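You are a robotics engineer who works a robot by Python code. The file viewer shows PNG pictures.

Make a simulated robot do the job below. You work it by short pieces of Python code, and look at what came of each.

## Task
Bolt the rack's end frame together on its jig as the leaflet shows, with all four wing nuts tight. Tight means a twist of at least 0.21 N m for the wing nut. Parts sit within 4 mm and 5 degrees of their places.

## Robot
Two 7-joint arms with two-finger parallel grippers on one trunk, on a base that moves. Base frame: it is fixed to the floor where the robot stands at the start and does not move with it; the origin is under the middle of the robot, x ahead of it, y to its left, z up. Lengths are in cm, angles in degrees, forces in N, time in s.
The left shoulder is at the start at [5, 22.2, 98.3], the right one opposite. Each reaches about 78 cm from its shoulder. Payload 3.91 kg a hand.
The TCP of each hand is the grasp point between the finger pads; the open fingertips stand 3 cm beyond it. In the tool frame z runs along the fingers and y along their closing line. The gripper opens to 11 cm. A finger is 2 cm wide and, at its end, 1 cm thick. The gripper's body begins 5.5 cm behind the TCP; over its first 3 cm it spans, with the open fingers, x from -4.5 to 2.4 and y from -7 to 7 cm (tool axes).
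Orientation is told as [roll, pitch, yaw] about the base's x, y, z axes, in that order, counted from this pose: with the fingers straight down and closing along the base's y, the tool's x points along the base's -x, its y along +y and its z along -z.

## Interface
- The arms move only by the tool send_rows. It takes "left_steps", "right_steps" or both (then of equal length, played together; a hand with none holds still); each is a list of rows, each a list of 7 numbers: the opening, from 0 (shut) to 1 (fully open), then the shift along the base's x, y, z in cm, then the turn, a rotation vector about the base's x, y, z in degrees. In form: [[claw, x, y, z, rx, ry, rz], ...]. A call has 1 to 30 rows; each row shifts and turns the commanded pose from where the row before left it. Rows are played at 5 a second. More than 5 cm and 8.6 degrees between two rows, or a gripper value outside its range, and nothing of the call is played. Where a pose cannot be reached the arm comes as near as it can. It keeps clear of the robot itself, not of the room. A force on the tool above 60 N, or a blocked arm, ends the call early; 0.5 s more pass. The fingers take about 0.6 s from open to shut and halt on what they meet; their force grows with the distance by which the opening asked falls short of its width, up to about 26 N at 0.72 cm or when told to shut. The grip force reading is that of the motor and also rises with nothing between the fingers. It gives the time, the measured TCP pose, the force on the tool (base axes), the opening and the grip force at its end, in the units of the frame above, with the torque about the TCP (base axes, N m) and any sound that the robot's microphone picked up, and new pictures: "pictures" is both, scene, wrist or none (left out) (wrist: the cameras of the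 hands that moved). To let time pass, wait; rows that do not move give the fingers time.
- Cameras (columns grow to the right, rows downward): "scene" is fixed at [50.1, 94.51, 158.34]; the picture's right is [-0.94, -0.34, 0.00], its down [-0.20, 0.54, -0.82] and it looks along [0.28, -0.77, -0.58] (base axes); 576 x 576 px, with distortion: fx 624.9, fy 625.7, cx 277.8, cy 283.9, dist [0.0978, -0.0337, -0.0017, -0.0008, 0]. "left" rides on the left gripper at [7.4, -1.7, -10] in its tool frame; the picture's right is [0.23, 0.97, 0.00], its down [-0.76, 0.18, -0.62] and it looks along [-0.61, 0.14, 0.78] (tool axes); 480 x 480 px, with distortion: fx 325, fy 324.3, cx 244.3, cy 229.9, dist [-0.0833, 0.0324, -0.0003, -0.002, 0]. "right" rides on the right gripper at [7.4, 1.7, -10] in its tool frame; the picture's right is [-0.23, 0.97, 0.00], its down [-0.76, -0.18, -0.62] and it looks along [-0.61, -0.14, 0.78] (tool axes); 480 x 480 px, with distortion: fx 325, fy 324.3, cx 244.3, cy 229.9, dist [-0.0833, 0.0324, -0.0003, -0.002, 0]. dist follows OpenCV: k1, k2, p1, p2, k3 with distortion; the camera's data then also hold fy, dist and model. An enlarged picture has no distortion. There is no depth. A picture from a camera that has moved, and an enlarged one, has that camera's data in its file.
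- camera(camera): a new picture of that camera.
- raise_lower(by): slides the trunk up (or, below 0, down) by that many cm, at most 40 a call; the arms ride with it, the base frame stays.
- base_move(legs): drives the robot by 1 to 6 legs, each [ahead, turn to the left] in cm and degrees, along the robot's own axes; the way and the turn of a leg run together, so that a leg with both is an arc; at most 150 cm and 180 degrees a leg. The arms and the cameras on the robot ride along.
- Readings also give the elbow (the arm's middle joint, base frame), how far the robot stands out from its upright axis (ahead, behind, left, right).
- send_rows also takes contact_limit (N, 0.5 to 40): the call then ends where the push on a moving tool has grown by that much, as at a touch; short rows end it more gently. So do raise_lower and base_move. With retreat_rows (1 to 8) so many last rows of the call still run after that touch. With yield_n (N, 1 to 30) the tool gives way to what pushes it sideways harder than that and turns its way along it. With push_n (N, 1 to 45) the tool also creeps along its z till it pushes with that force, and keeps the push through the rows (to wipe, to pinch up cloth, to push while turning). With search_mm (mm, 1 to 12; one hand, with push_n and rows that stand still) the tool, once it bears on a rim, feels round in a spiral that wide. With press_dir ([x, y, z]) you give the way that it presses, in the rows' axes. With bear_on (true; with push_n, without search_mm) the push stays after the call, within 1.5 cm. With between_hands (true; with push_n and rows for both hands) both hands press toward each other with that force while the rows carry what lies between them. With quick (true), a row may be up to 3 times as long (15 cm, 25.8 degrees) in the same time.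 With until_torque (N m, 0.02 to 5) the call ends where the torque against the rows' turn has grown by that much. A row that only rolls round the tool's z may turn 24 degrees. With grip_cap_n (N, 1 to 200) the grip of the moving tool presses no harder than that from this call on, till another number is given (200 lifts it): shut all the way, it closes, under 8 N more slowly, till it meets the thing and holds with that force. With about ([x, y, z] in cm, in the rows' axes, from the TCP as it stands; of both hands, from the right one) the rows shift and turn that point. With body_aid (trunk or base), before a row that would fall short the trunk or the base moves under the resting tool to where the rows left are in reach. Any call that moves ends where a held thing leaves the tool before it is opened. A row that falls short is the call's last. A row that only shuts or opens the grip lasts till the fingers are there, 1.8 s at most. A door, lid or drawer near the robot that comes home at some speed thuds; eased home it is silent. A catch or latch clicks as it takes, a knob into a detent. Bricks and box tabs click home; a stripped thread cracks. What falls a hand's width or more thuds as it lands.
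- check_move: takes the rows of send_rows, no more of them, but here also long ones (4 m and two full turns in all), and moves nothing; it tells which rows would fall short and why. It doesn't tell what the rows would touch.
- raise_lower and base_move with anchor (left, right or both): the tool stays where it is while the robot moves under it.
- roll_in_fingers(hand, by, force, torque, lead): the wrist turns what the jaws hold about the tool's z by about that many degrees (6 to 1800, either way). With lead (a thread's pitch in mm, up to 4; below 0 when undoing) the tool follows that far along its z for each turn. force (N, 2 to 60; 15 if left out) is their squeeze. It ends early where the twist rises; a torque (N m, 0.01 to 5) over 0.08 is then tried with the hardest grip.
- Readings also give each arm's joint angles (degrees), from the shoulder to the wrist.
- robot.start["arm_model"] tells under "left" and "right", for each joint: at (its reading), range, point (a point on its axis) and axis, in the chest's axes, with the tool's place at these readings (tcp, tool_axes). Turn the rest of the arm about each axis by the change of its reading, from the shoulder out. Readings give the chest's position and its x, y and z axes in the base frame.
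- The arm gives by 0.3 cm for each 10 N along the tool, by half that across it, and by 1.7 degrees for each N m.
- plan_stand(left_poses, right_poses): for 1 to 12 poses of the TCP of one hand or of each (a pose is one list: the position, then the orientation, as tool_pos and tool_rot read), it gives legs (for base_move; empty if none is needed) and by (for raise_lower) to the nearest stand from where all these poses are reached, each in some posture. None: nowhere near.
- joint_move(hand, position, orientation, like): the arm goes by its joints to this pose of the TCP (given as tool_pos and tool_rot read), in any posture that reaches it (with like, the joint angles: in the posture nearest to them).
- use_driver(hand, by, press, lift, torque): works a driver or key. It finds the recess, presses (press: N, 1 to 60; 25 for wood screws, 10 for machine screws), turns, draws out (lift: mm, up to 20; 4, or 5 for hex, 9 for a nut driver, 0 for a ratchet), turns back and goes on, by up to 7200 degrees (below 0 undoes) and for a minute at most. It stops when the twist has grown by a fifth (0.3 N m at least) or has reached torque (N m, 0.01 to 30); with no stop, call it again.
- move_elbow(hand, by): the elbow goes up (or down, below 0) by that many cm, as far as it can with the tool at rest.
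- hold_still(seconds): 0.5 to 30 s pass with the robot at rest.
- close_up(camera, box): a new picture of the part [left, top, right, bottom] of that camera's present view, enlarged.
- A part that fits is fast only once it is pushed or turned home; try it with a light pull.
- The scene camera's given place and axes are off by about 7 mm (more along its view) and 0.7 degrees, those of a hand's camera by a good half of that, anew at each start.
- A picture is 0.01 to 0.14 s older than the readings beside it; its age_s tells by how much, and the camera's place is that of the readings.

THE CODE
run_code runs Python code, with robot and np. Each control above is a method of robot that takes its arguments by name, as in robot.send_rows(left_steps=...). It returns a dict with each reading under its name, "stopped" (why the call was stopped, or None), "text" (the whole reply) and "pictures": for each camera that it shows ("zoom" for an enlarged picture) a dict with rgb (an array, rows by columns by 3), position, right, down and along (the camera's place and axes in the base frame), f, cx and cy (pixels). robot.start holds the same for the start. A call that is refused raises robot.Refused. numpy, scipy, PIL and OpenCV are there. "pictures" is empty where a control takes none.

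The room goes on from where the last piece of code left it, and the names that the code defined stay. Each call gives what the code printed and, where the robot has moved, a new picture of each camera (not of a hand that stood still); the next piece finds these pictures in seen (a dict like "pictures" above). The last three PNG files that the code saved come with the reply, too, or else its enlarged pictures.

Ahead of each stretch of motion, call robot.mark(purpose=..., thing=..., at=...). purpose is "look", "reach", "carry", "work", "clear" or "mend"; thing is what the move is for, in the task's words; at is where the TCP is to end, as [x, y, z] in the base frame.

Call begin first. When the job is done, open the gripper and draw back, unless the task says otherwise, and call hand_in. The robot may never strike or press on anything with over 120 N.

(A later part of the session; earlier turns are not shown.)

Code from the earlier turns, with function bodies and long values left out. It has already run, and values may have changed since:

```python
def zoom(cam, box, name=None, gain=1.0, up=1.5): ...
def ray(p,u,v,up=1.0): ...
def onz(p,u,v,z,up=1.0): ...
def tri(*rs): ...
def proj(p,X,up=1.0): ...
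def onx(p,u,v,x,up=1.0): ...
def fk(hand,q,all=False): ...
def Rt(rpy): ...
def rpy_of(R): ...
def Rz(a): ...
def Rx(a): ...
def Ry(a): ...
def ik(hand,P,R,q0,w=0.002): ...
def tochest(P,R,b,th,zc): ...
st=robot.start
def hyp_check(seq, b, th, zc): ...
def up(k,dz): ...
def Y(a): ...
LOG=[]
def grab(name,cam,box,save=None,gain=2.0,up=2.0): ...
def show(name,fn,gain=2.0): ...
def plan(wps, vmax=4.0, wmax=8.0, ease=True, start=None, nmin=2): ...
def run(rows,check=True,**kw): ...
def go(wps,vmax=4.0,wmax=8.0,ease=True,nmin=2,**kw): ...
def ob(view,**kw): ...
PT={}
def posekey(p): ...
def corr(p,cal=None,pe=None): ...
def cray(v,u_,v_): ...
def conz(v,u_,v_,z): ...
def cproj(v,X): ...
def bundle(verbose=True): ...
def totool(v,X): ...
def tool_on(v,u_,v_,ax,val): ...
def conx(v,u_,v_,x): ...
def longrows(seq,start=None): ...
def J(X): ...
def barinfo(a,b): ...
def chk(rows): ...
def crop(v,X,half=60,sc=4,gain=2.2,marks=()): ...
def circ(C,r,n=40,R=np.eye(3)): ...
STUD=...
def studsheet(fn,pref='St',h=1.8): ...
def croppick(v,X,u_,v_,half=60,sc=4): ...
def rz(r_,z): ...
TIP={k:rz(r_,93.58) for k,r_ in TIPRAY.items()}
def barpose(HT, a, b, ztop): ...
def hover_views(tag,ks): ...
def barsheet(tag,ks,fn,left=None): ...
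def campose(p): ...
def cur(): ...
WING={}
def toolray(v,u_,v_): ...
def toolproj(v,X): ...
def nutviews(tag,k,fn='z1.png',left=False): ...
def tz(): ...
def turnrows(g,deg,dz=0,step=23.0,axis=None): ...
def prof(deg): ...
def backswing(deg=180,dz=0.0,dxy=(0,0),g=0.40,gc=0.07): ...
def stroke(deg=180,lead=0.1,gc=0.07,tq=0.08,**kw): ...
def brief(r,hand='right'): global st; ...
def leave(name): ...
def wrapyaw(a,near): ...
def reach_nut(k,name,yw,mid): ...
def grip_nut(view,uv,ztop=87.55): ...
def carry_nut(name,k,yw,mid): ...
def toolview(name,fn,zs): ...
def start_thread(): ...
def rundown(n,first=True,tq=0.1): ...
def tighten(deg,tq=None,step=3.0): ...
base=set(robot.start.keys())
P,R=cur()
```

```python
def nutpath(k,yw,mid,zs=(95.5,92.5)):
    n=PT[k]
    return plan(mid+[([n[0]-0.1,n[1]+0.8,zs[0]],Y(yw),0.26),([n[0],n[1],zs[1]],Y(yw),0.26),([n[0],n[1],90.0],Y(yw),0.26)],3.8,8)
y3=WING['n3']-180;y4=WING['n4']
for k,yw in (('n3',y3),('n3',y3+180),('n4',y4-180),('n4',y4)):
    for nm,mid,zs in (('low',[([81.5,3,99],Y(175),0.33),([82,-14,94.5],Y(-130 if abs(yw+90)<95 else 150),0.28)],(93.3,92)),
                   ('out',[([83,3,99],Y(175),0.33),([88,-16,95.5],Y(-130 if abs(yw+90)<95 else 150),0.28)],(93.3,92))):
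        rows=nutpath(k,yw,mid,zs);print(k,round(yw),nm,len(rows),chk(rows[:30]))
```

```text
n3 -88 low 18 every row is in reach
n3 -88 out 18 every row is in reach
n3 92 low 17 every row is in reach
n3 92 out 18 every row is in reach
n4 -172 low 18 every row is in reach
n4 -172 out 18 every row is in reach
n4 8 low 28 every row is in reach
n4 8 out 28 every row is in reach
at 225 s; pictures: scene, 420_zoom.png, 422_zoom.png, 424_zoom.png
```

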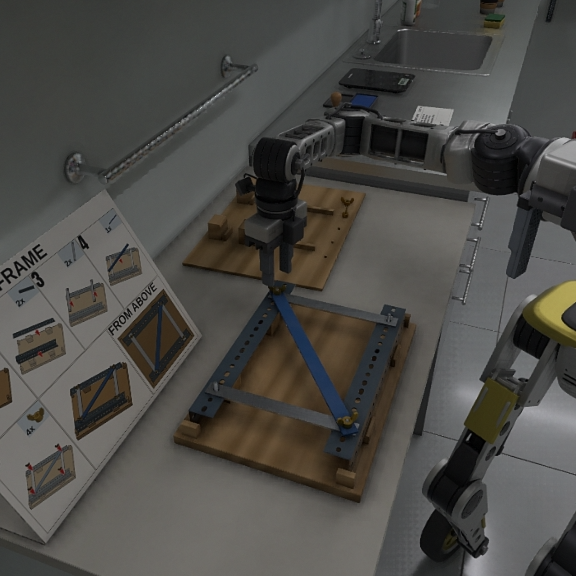

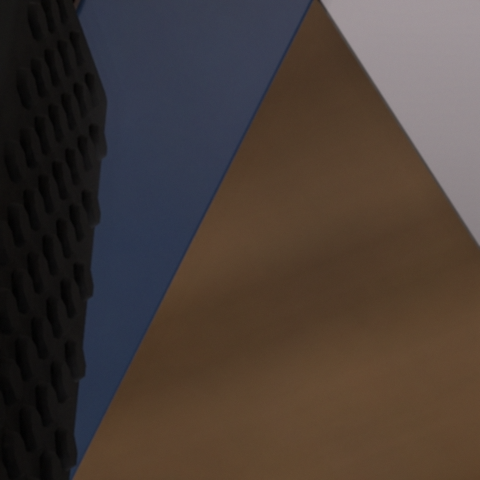

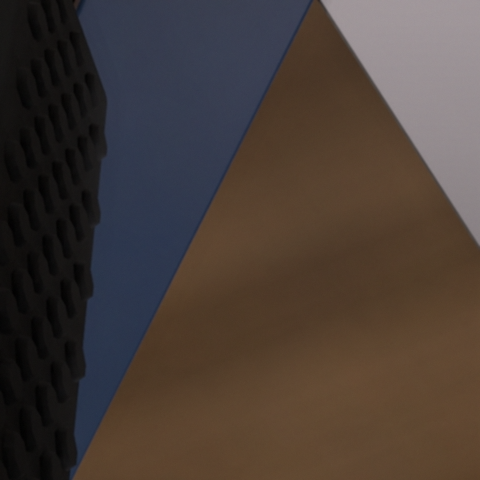

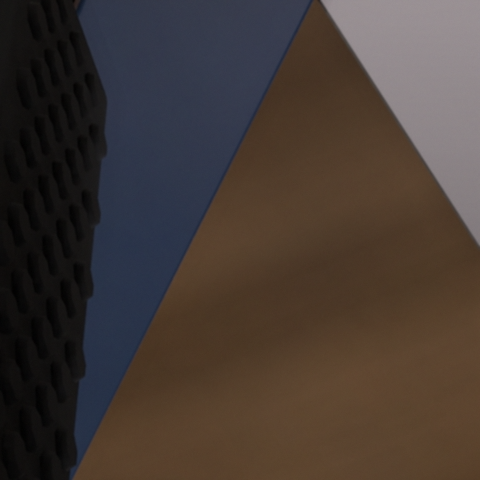

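```python
n=PT['n3']
robot.mark(purpose='reach',thing='third wing nut',at=[float(n[0]),float(n[1]),89.9])
r=go([([81.5,3,99],Y(175),0.33),([82,-14,94.5],Y(-130),0.28),([n[0],n[1]+0.5,93.0],Y(y3),0.26),([n[0],n[1],92.2],Y(y3),0.26)],vmax=3.8,wmax=8)
print(st['right_joint angles'],st['right_elbow'])
grab('R41a','right',[180,120,330,270],'z1.png',2.0)
P,R=cur();print(P,rpy_of(R),R.T@(PT['n3']-P))
```

```text
t 229.4  | [79.05, -29.78, 92.2] [-0.1, 0.0, -87.8] F [0.0, 0.2, -0.4] M [-0.02, 0.02, 0.03] w 2.87 gf 0.1 j6,7 [67.7, -70.6] elb z 121.77 []
[70.1, 146.5, -97.0, 110.5, -80.0, 67.7, -70.6] [53.8, -37.87, 121.77]
[ 79.15 -29.83  92.22] [ -0.06  -0.01 -87.81] [-0.24  0.11  4.67]
at 229 s; pictures: scene, right, z1.png
```

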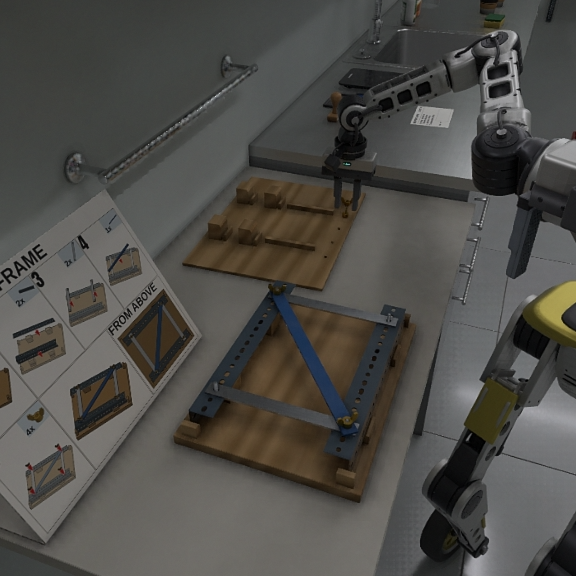

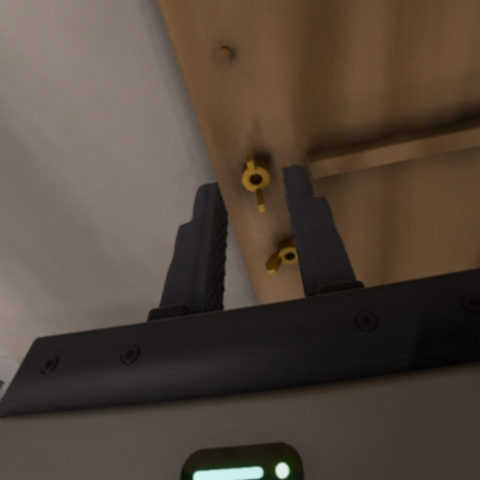

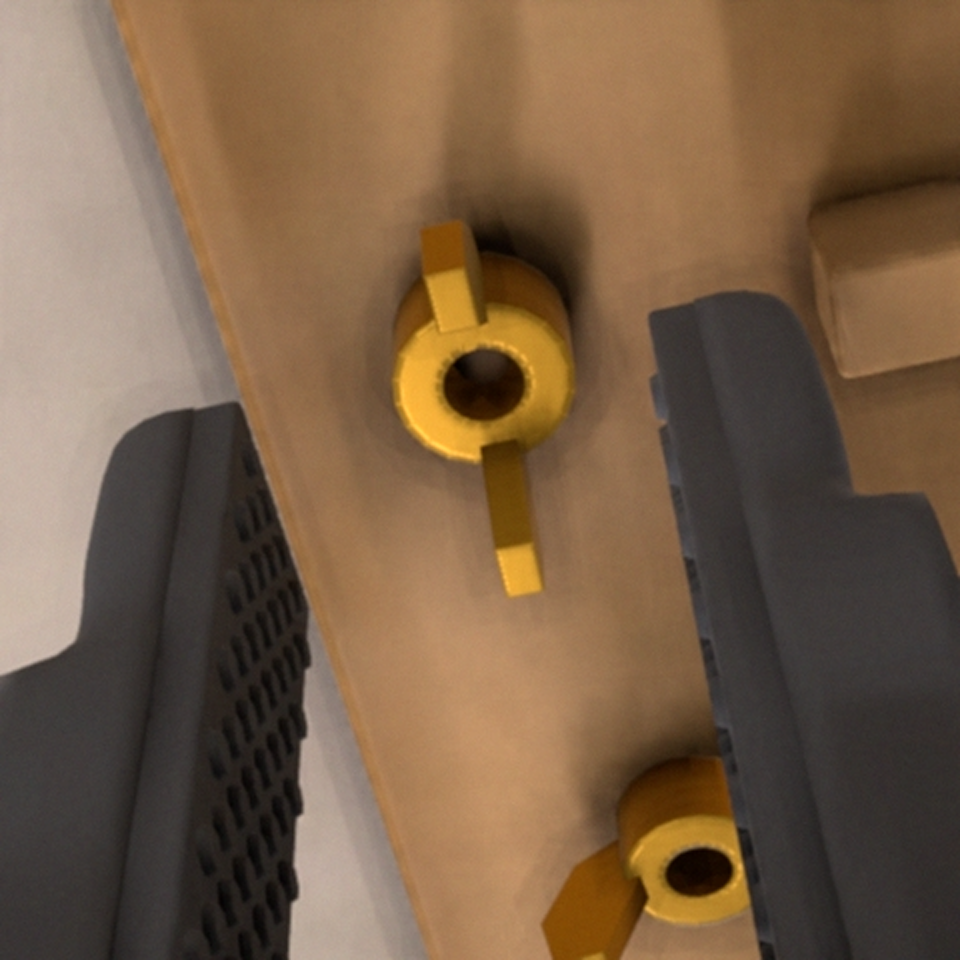

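```python
print('rail end',conz('R41a',810,215,86.55),conz('R41a',843,377,87.85))
b=tool_on('R41a',485,383,2,P[2]-87.55);d=R@np.array([b[0]+0.1,b[1],0]);print(b,d)
dz=89.95-P[2]
r=run([[0.2,d[0]*0.6,d[1]*0.6,dz*0.2,0,0,0],[0.2,d[0]*0.2,d[1]*0.2,dz*0.3,0,0,0],[0.2,0,0,dz*0.3,0,0,0],[0.2,0,0,dz*0.2,0,0,0]])
grab('R42a','right',[180,120,330,270],'z1.png',2.0)
P,R=cur();print(P,rpy_of(R),R.T@(PT['n3']-P))
```

```text
rail end [ 82.23 -29.8   86.55] [ 82.22 -30.61  87.85]
[-0.36  0.12  4.67] [ 0.13 -0.26 -0.  ]
t 230.6  | [79.28, -30.13, 89.89] [-0.1, 0.0, -87.8] F [-0.1, 0.0, 0.5] M [-0.02, 0.01, 0.0] w 2.16 gf 0.1 j6,7 [64.5, -70.4] elb z 121.03 []
[ 79.28 -30.07  89.87] [ -0.09  -0.01 -87.8 ] [ 0.01 -0.02  2.33]
at 231 s; pictures: scene, right, z1.png
```

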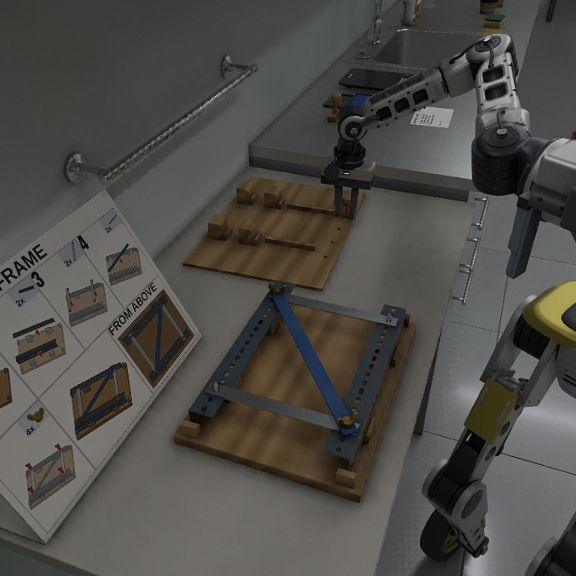

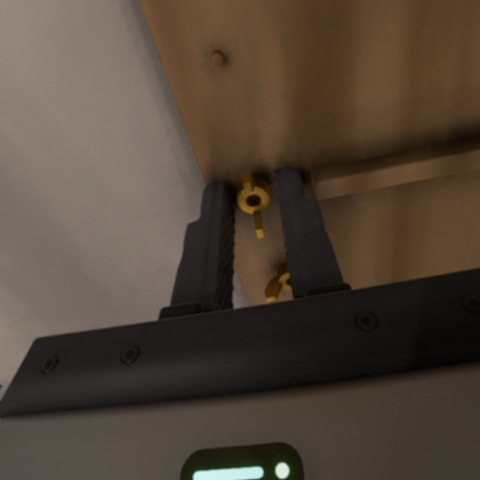

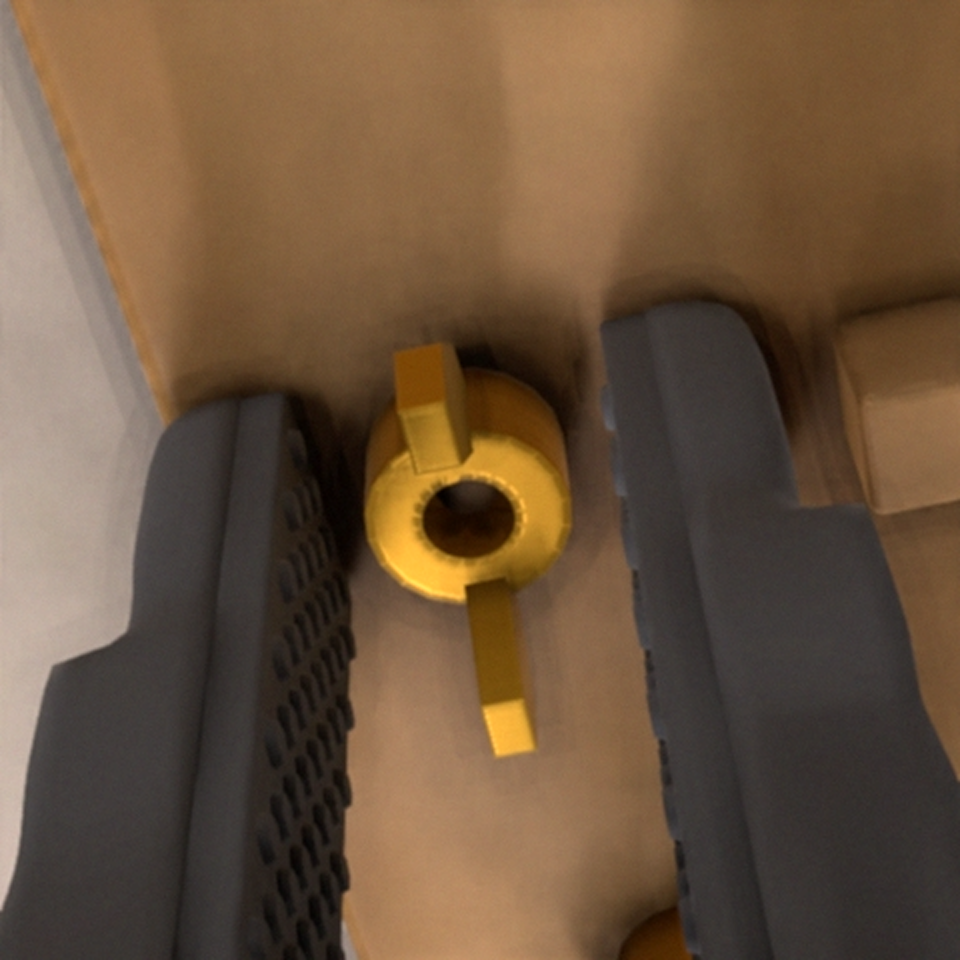

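```python
r=run([[0.16,0,0,0,0,0,0],[0.05,0,0,0,0,0,0],[0.05,0,0,0,0,0,0]],check=False)
toolview('K0t','z2.png',[(2.34,0.72,(255,0,0))])
hover_views('St',['FH','NL']);studsheet('z3.png')
NB=3.34
r=carry_nut('third wing nut','NL',102,[([78.5,-23,94],Y(-62),0.05),([72,-7,98.5],Y(5),0.05),([64.5,4.5,100.5],Y(68),0.05)])
print(st['right_joint angles'],st['right_elbow'])
P,R=cur();print(P-TIP['NL'],rpy_of(R))
toolview('K1t','z1.png',[(NB-1,0.72,(255,0,0)),(NB-1,0.33,(255,0,0)),(P[2]-92.13,0.3,(0,255,0)),(P[2]-92.13,0.45,(0,255,0))])
```

```text
t 231.8  | [79.27, -30.13, 89.87] [-0.1, 0.0, -87.8] F [1.1, -0.2, 0.3] M [-0.04, -0.04, 0.02] w 1.4 gf 22.3 j6,7 [64.5, -70.4] elb z 121.02 []
CHECK: right hand would fall short: row 18 (row 18: joint 4 at its end (1 is at the shoulder); short by 0.9 cm and 4.0 degrees; another posture of the arm reaches the last pose; with body_aid the robot looks for a place from which the rows are in reach)
[71.3, 144.7, -101.2, 109.4, -82.0, 64.5, -70.4] [54.59, -37.85, 121.02]
[ 18.4  -41.09  -3.73] [ -0.08  -0.01 -87.8 ]
at 232 s; pictures: scene, right, z2.png, z3.png, z1.png
```

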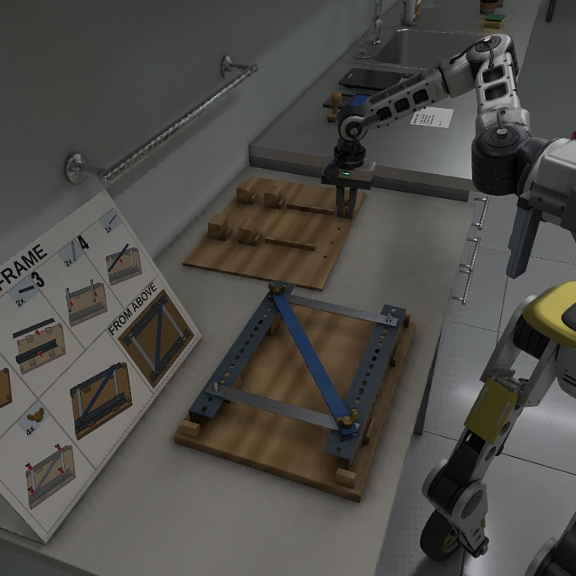

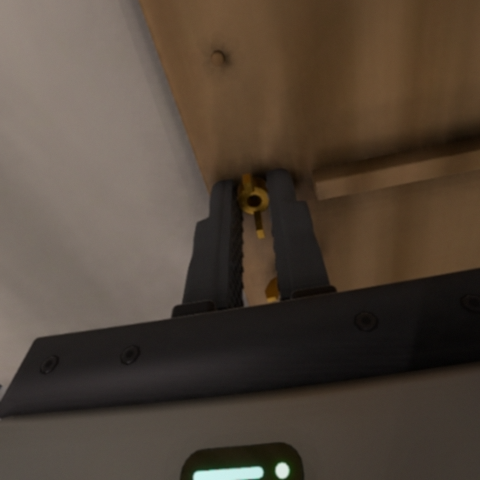

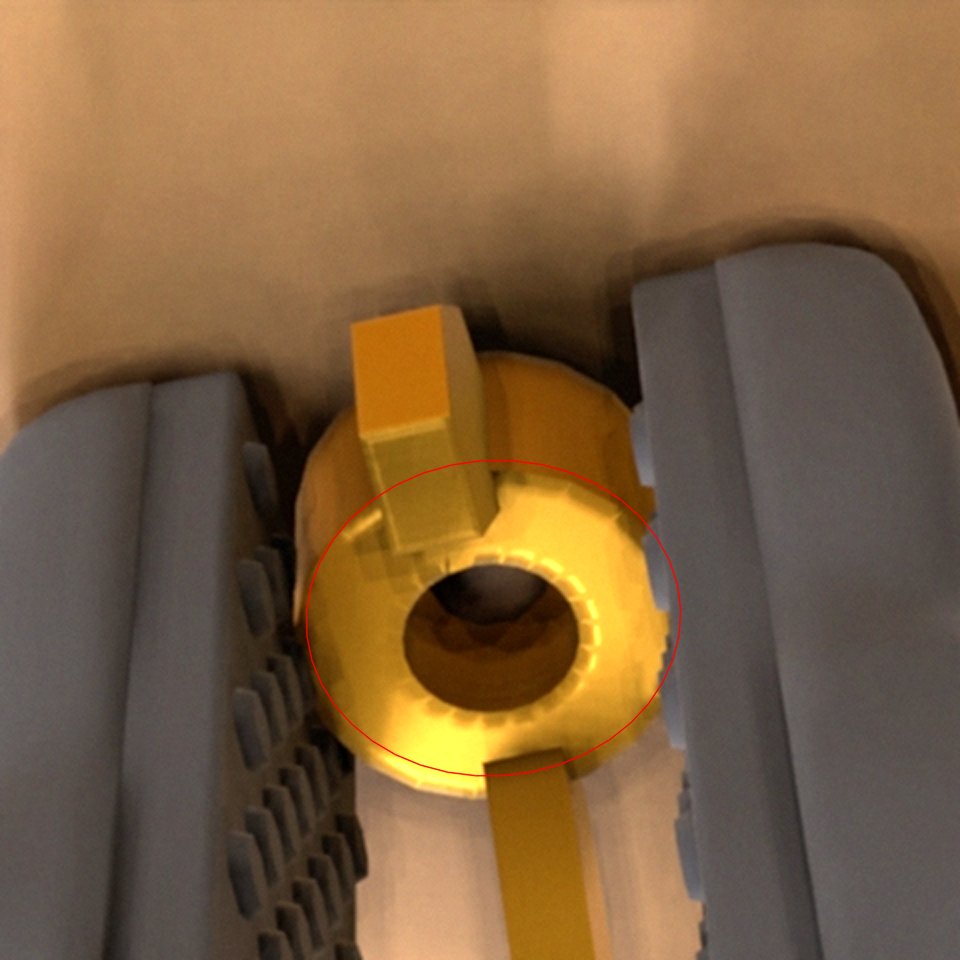

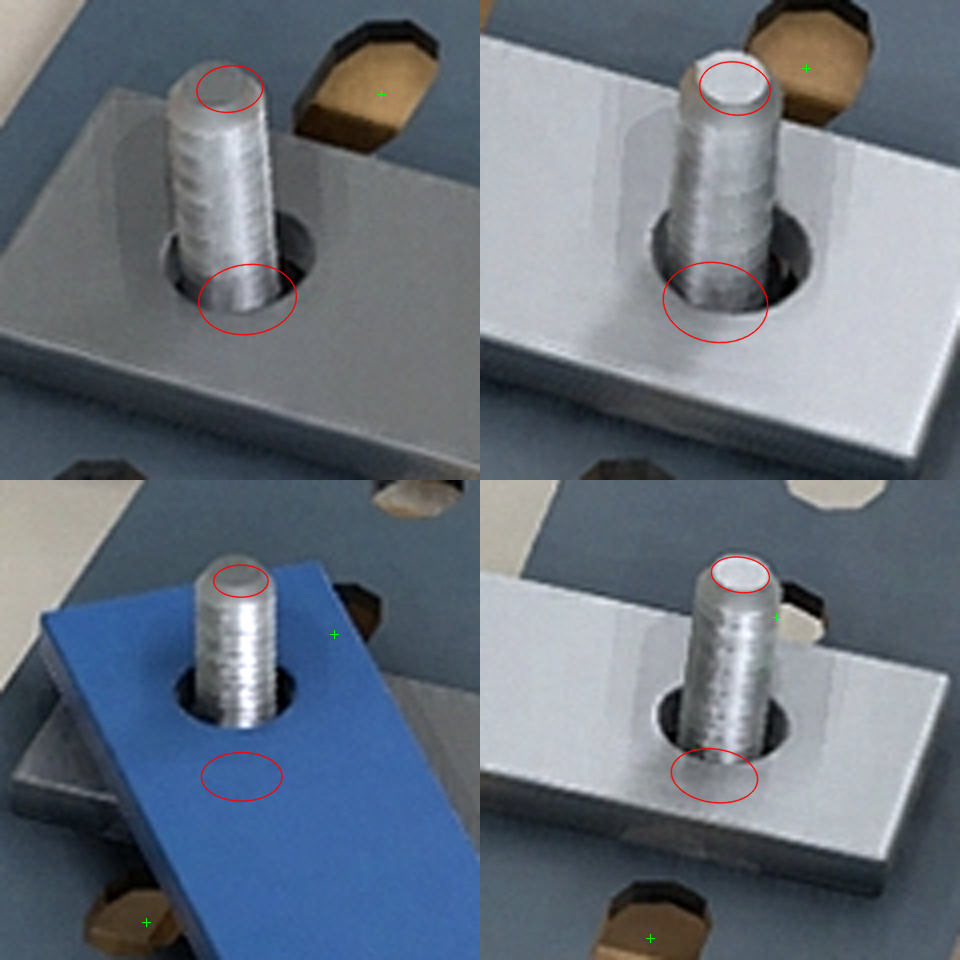

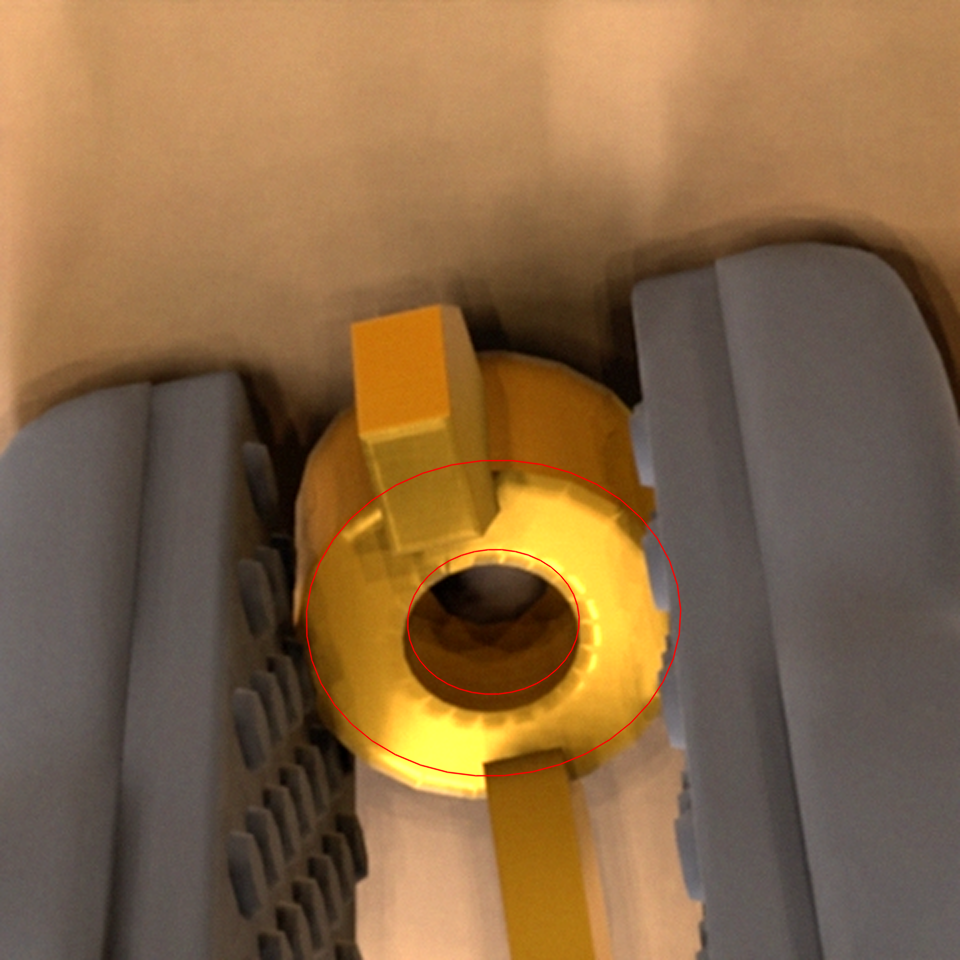

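```python
TIP['NL']=rz(croppick('StNL',STUD['NL']+[0,0,0.5],260,93),93.58);TIP['FH']=rz(croppick('StFH',STUD['FH']+[0,0,0.5],218,87),93.58);print(TIP)
NB=3.3
def carry_nut(name,k,yw,mid,last=(0,-0.7,2.8)):
    Pg,Rg=cur();S_=TIP[k];Pn=np.array([S_[0],S_[1],93.58+NB+0.45])
    robot.mark(purpose='carry',thing=name,at=[float(S_[0]),float(S_[1]),96.2])
    return go([(Pg+[0,0,2.5],Rg,0.05)]+mid+[(Pn+last,Y(yw-3),0.05),(Pn+[0,0,1.0],Y(yw),0.05),(Pn,Y(yw),0.05)],vmax=3.6,wmax=8.2)
r=carry_nut('third wing nut','NL',102,[([79,-23,94],Y(-62),0.05),([75,-6,98.5],Y(5),0.05),([67.5,7.5,100.3],Y(68),0.05)],last=(0.8,0,2.4))
print(st['right_joint angles'],st['right_elbow'])
P,R=cur();print(P-TIP['NL'],rpy_of(R))
toolview('K1t','z1.png',[(NB-1,0.72,(255,0,0)),(NB-1,0.33,(255,0,0)),(P[2]-92.13,0.3,(0,255,0)),(P[2]-92.13,0.45,(0,255,0))])
nutviews('K1','NL','z2.png')
```

```text
{'FH': array([81.45, 35.4 , 93.58]), 'NH': array([61.42, 35.77, 93.58]), 'FL': array([80.92, 10.63, 93.58]), 'NL': array([60.9 , 11.04, 93.58])}
t 237.7  | [60.93, 11.01, 97.33] [-0.1, -0.2, 101.6] F [0.4, -0.2, -0.3] M [0.0, 0.01, -0.04] w 1.4 gf 22.0 j6,7 [103.7, -149.0] elb z 109.25 []
[65.5, 65.3, -57.9, 140.1, -89.4, 103.7, -149.0] [78.22, -10.89, 109.25]
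[ 0.03 -0.03  3.82] [ -0.12  -0.21 101.57]
nut bottom (kin) [60.93 11.02 94.1 ] off [ 0.03 -0.02  0.52] rpy [ -0.12  -0.21 101.57]
at 238 s; pictures: scene, right, z1.png, z2.png
```

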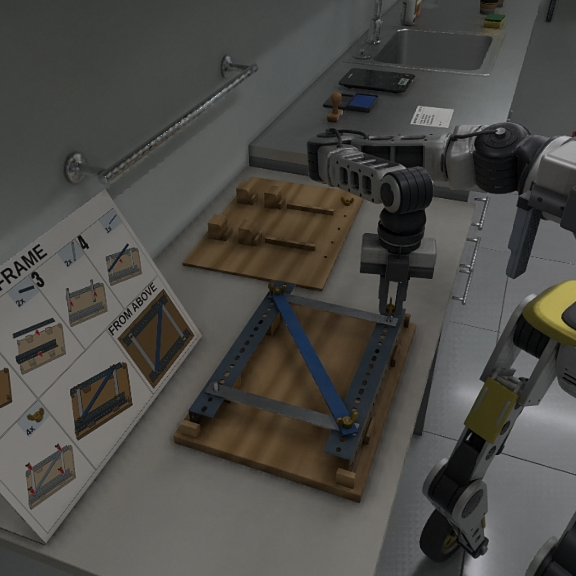

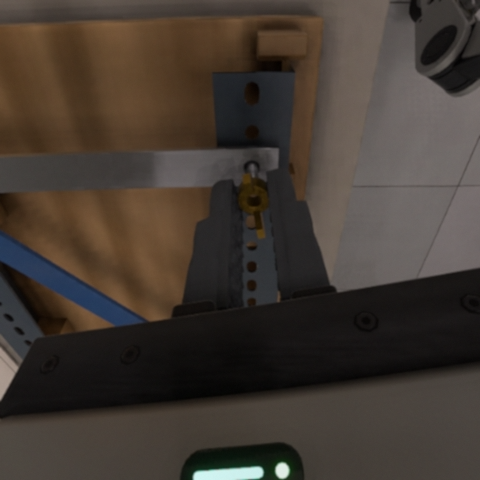

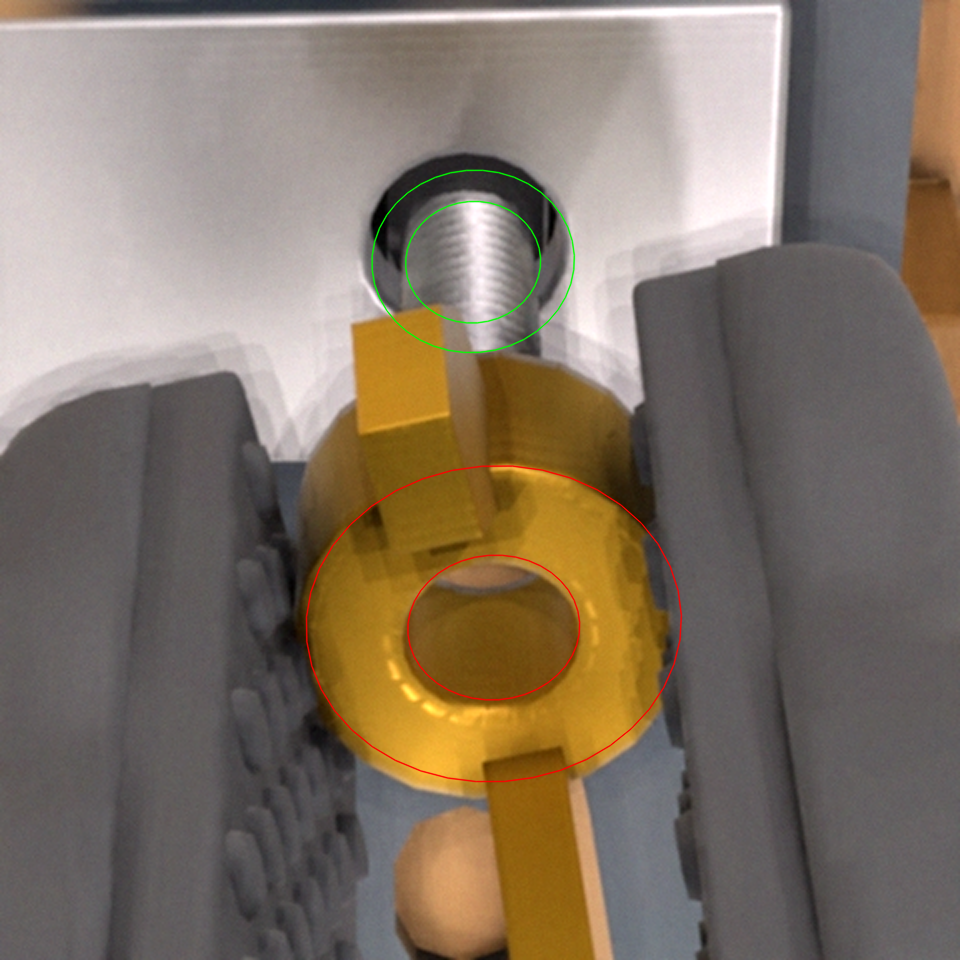

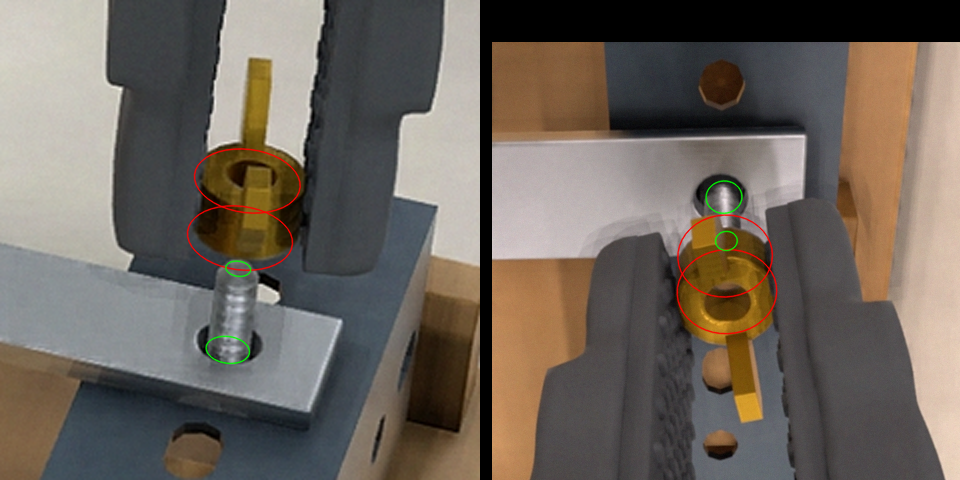

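```python
robot.mark(purpose='work',thing='third wing nut',at=[60.9,11.04,95.45])
r=run([[0.05,0.04,-0.04,-0.25,0.05,0.1,0],[0.05,0,0,-0.3,0,0,0],[0.05,0,0,-0.25,0,0,0],[0.05,0,0,-0.25,0,0,0]],check=False,contact_limit=4)
toolview('K2t','z1.png',[(NB-1,0.72,(255,0,0))]);print(cur()[0])
if not r['stopped']:
    r=run([[0.05,0,0,0,0,0,0]]*5,check=False,push_n=4)
    toolview('K3t','z2.png',[(NB-1,0.72,(255,0,0))]);print(cur()[0])
```

```text
t 239.2 STOP stopped in row 4 (right hand): the force on the tool changed by as much as was asked; the commanded pose now l | [60.85, 11.09, 96.59] [-0.1, -0.2, 101.6] F [0.1, 1.1, -0.8] M [0.0, 0.02, -0.01] w 1.4 gf 22.5 j6,7 [102.6, -149.5] elb z 109.17 []
[60.86 11.02 96.6 ]
at 239 s; pictures: scene, right, z1.png
```

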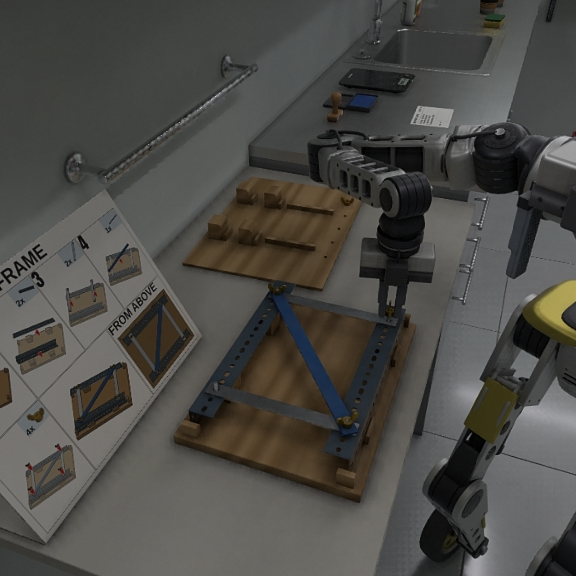

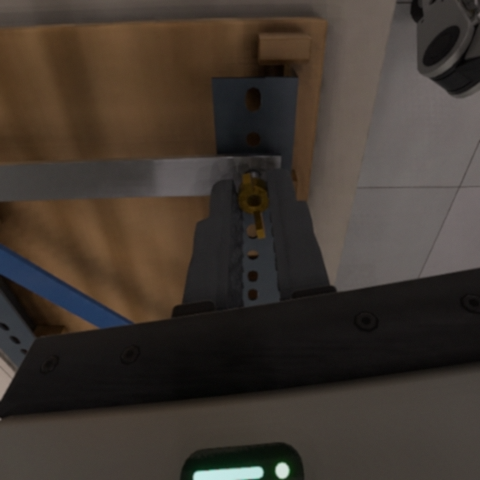

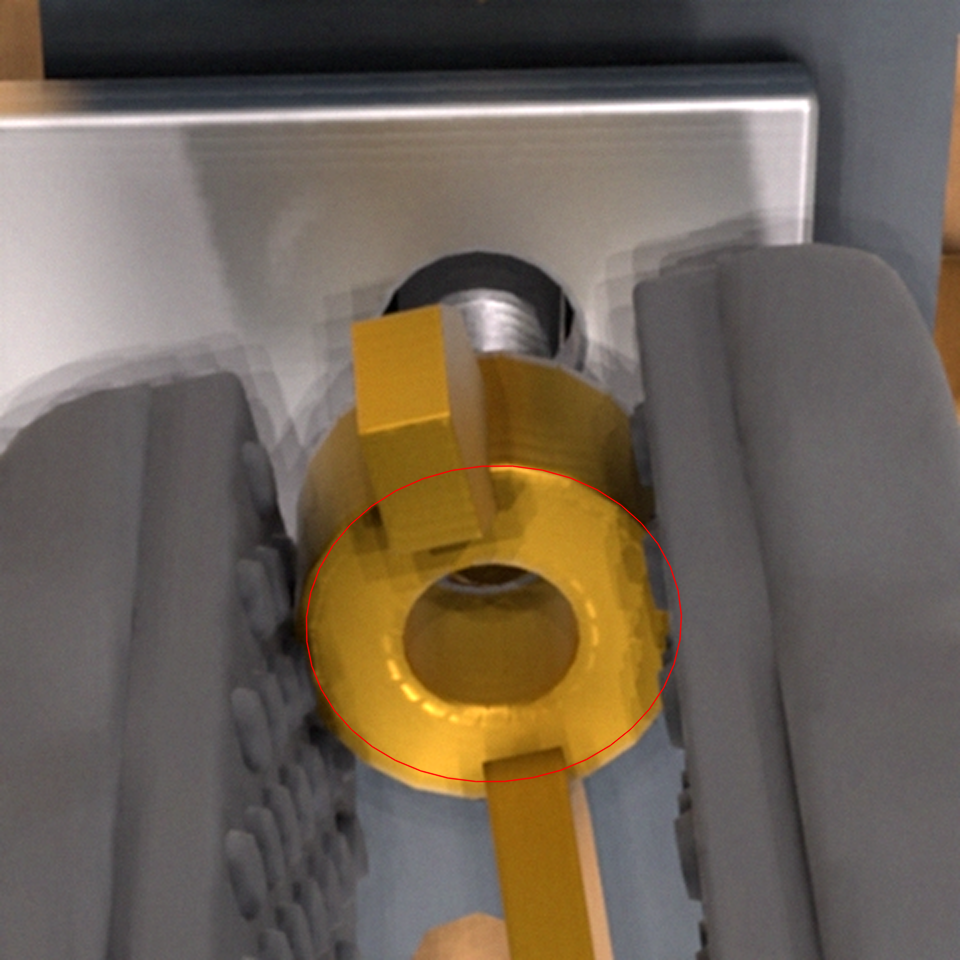

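```python
r=run([[0.05,0,0,0,0,0,0]]*6,check=False,push_n=4)
toolview('K3t','z2.png',[(NB-1,0.72,(255,0,0))]);print(cur()[0],r['right_mean force'])
```

```text
t 240.8  | [60.91, 11.07, 95.89] [-0.2, -0.2, 101.6] F [-1.0, 0.5, 0.3] M [0.02, -0.02, 0.02] w 1.4 gf 21.9 j6,7 [101.8, -149.8] elb z 109.06 []
[60.9  10.97 95.83] [-0.23, 0.34, -0.27]
at 241 s; pictures: scene, right, z2.png
```

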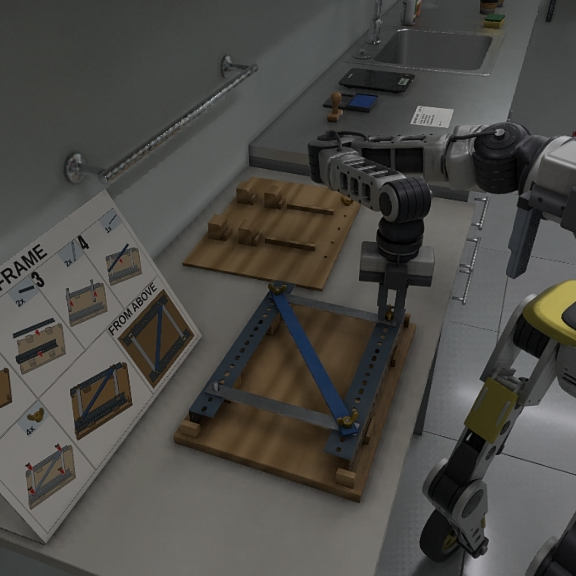

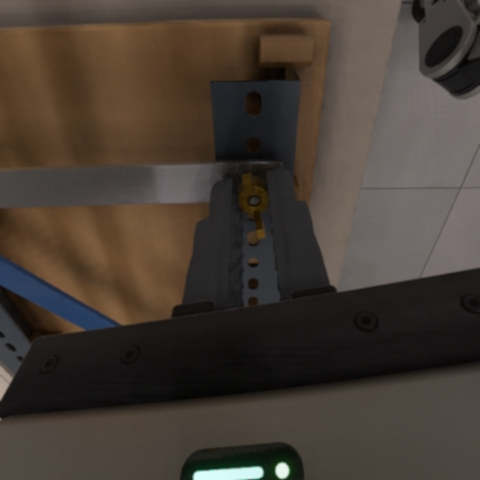

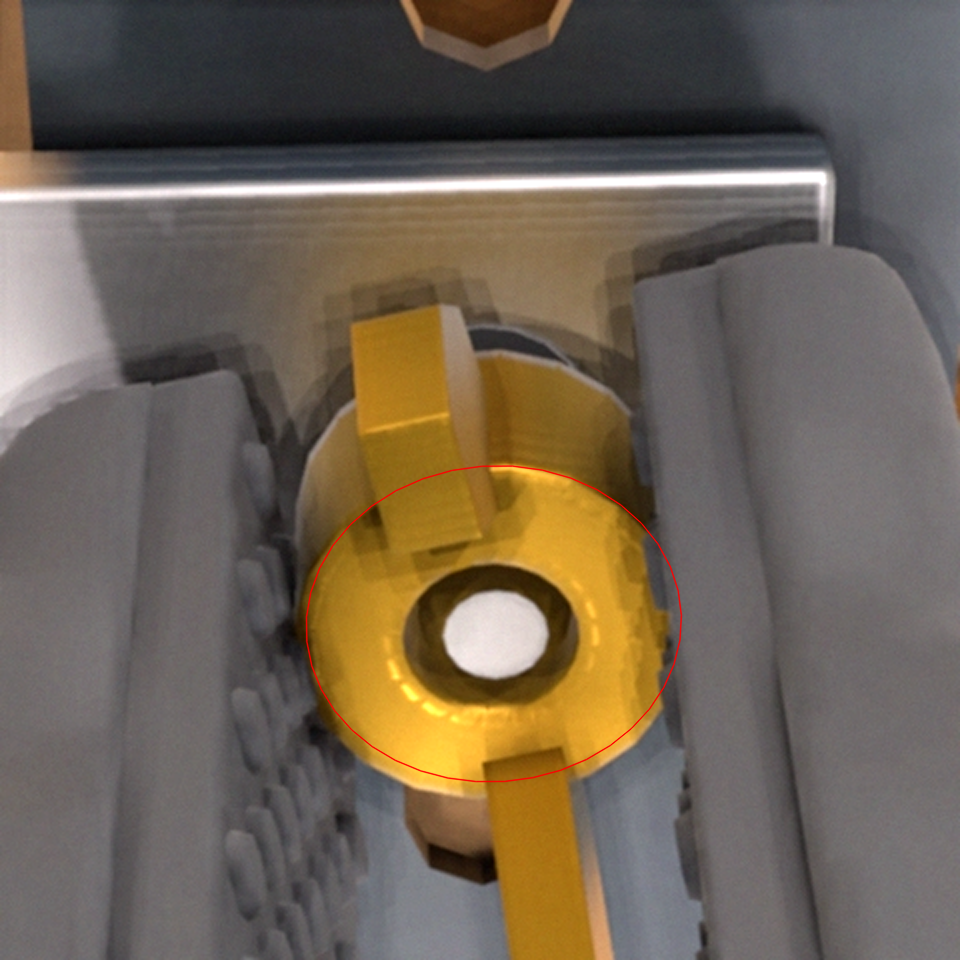

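```python
r=start_thread()
toolview('K4t','z1.png',[(NB-1,0.72,(255,0,0))]);print(cur()[0])
if not r['stopped']:
    r=backswing(180,dz=0.22,gc=0.04);r=stroke(180,lead=0.1,gc=0.04,tq=0.1)
    if not r['stopped']: r=rundown(2,first=False)
    toolview('K5t','z2.png',[(NB-1,0.72,(255,0,0))]);print(cur()[0])
```

```text
t 244.8  | [60.8, 11.15, 95.66] [0.2, -0.1, 161.5] F [-1.0, -1.2, 2.6] M [0.08, 0.04, 0.04] w 1.4 gf 21.9 j6,7 [105.9, 149.6] elb z 106.84 []
[60.86 11.09 95.63]
t 247.9  | [60.87, 11.01, 95.64] [0.0, -0.2, -18.1] F [-0.6, -0.3, 0.5] M [-0.03, -0.01, 0.02] w 1.39 gf 26.0 j6,7 [104.3, -30.6] elb z 107.91 []
t 250.2  | [60.82, 11.12, 95.54] [0.2, -0.2, 161.5] F [-4.3, -0.8, -0.3] M [-0.08, 0.19, 0.03] w 1.39 gf 25.7 j6,7 [105.6, 149.3] elb z 106.8 []
t 253.7  | [60.85, 11.07, 95.67] [0.3, -0.3, -18.1] F [1.1, 0.6, -0.1] M [0.01, 0.0, 0.04] w 1.39 gf 25.6 j6,7 [105.0, -30.5] elb z 107.37 []
t 255.9  | [60.82, 11.09, 95.62] [0.1, -0.2, 161.5] F [-2.3, -0.1, -0.4] M [-0.02, -0.03, 0.02] w 1.39 gf 25.9 j6,7 [105.8, 149.4] elb z 106.94 []
t 259.0  | [60.95, 11.07, 95.45] [0.1, 0.0, -18.1] F [0.2, 0.4, -0.7] M [-0.01, -0.02, 0.05] w 1.39 gf 26.2 j6,7 [104.2, -30.6] elb z 107.63 []
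t 261.2  | [60.79, 11.09, 95.55] [0.0, -0.2, 161.7] F [-3.0, 0.6, 0.0] M [0.05, 0.05, 0.04] w 1.39 gf 25.4 j6,7 [106.0, 149.2] elb z 106.48 []
[60.88 10.98 95.5 ]
at 261 s; pictures: scene, right, z1.png, z2.png
```

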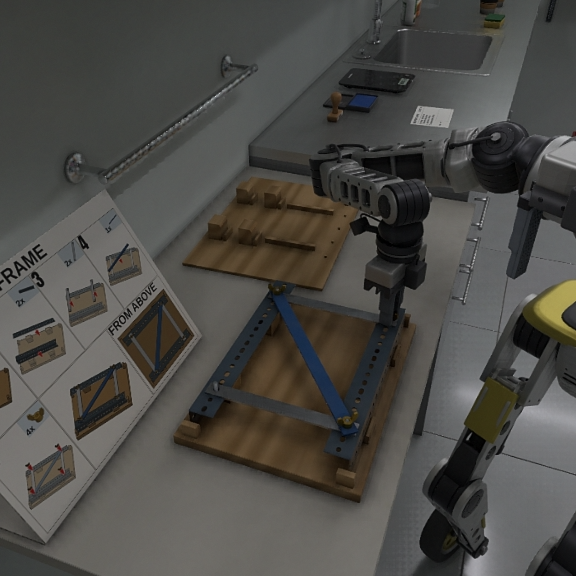

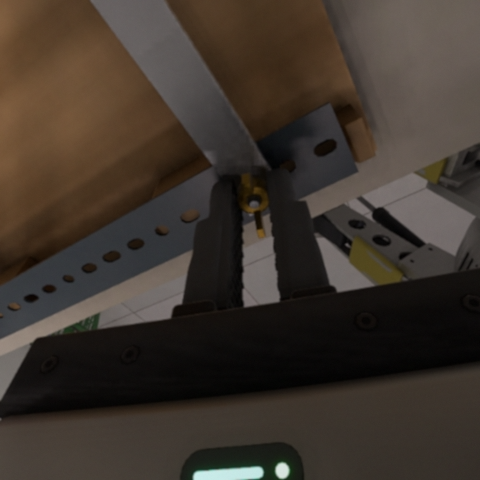

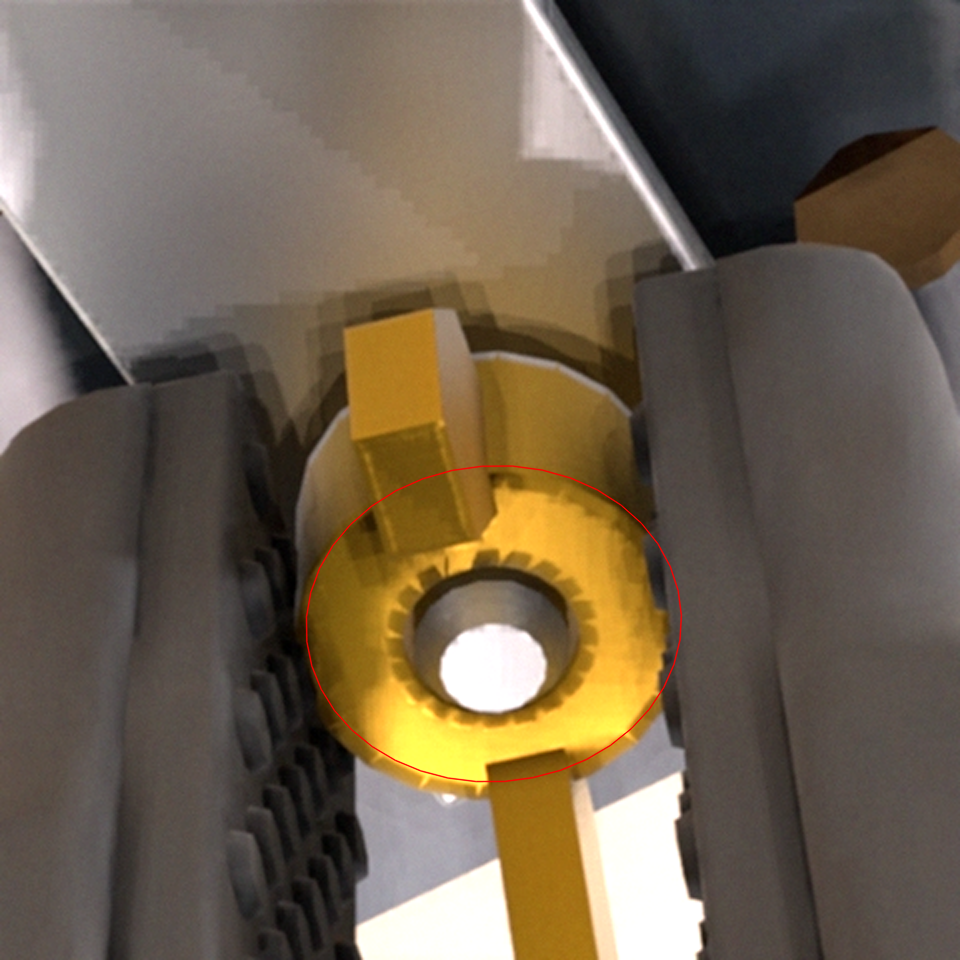

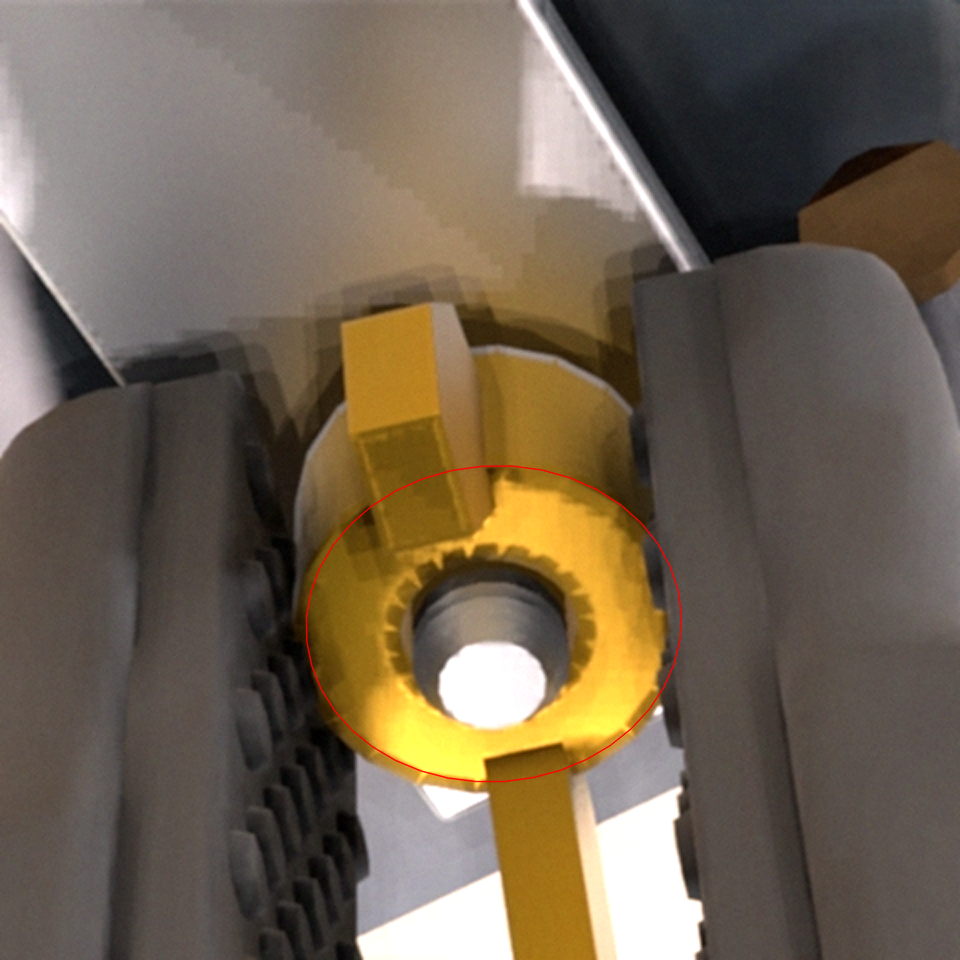

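```python
r=rundown(5,first=False)
toolview('K6t','z2.png',[(NB-1,0.72,(255,0,0))]);print(cur()[0])
```

```text
t 264.3  | [60.97, 11.06, 95.46] [0.1, -0.2, -18.1] F [-0.3, 0.4, 0.1] M [-0.03, 0.03, 0.02] w 1.39 gf 26.0 j6,7 [104.2, -30.8] elb z 107.64 []
t 266.7  | [60.91, 11.14, 95.47] [0.2, -0.4, 161.4] F [-3.1, 1.4, -0.5] M [-0.01, 0.06, 0.02] w 1.39 gf 25.6 j6,7 [106.0, 149.2] elb z 106.48 []
t 269.8  | [61.0, 10.91, 95.41] [0.1, -0.3, -18.0] F [0.4, -0.1, 1.0] M [0.01, 0.01, 0.05] w 1.39 gf 26.4 j6,7 [104.7, -30.7] elb z 107.39 []
t 272.0  | [60.77, 11.14, 95.42] [-0.1, -0.1, 161.4] F [-2.6, 1.4, 2.4] M [-0.04, 0.11, 0.05] w 1.39 gf 25.7 j6,7 [105.7, 149.6] elb z 106.77 []
t 275.5  | [60.95, 11.01, 95.37] [0.2, -0.1, -18.2] F [0.4, 0.4, 0.1] M [0.03, -0.03, 0.03] w 1.39 gf 26.3 j6,7 [102.8, -30.4] elb z 108.16 []
t 277.8  | [60.84, 11.06, 95.2] [0.0, -0.3, 161.7] F [-2.3, 1.0, 0.3] M [0.0, 0.03, 0.03] w 1.39 gf 25.6 j6,7 [104.3, 149.2] elb z 107.3 []
t 280.9  | [60.92, 11.07, 95.33] [0.0, -0.1, -18.2] F [0.8, 0.2, 3.1] M [-0.05, 0.03, -0.03] w 1.39 gf 25.7 j6,7 [102.5, -30.5] elb z 108.39 []
t 282.5 STOP stopped in row 6 (right hand): the torque grew by the amount asked; the commanded pose is now the measured one | [60.82, 11.02, 95.37] [-0.2, -0.1, -108.1] F [0.3, 0.3, 0.5] M [-0.08, 0.05, -0.11] w 1.32 gf 23.5 j6,7 [103.8, 59.3] elb z 107.47 []
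[60.82 10.96 95.29]
at 283 s; pictures: scene, right, z2.png
```

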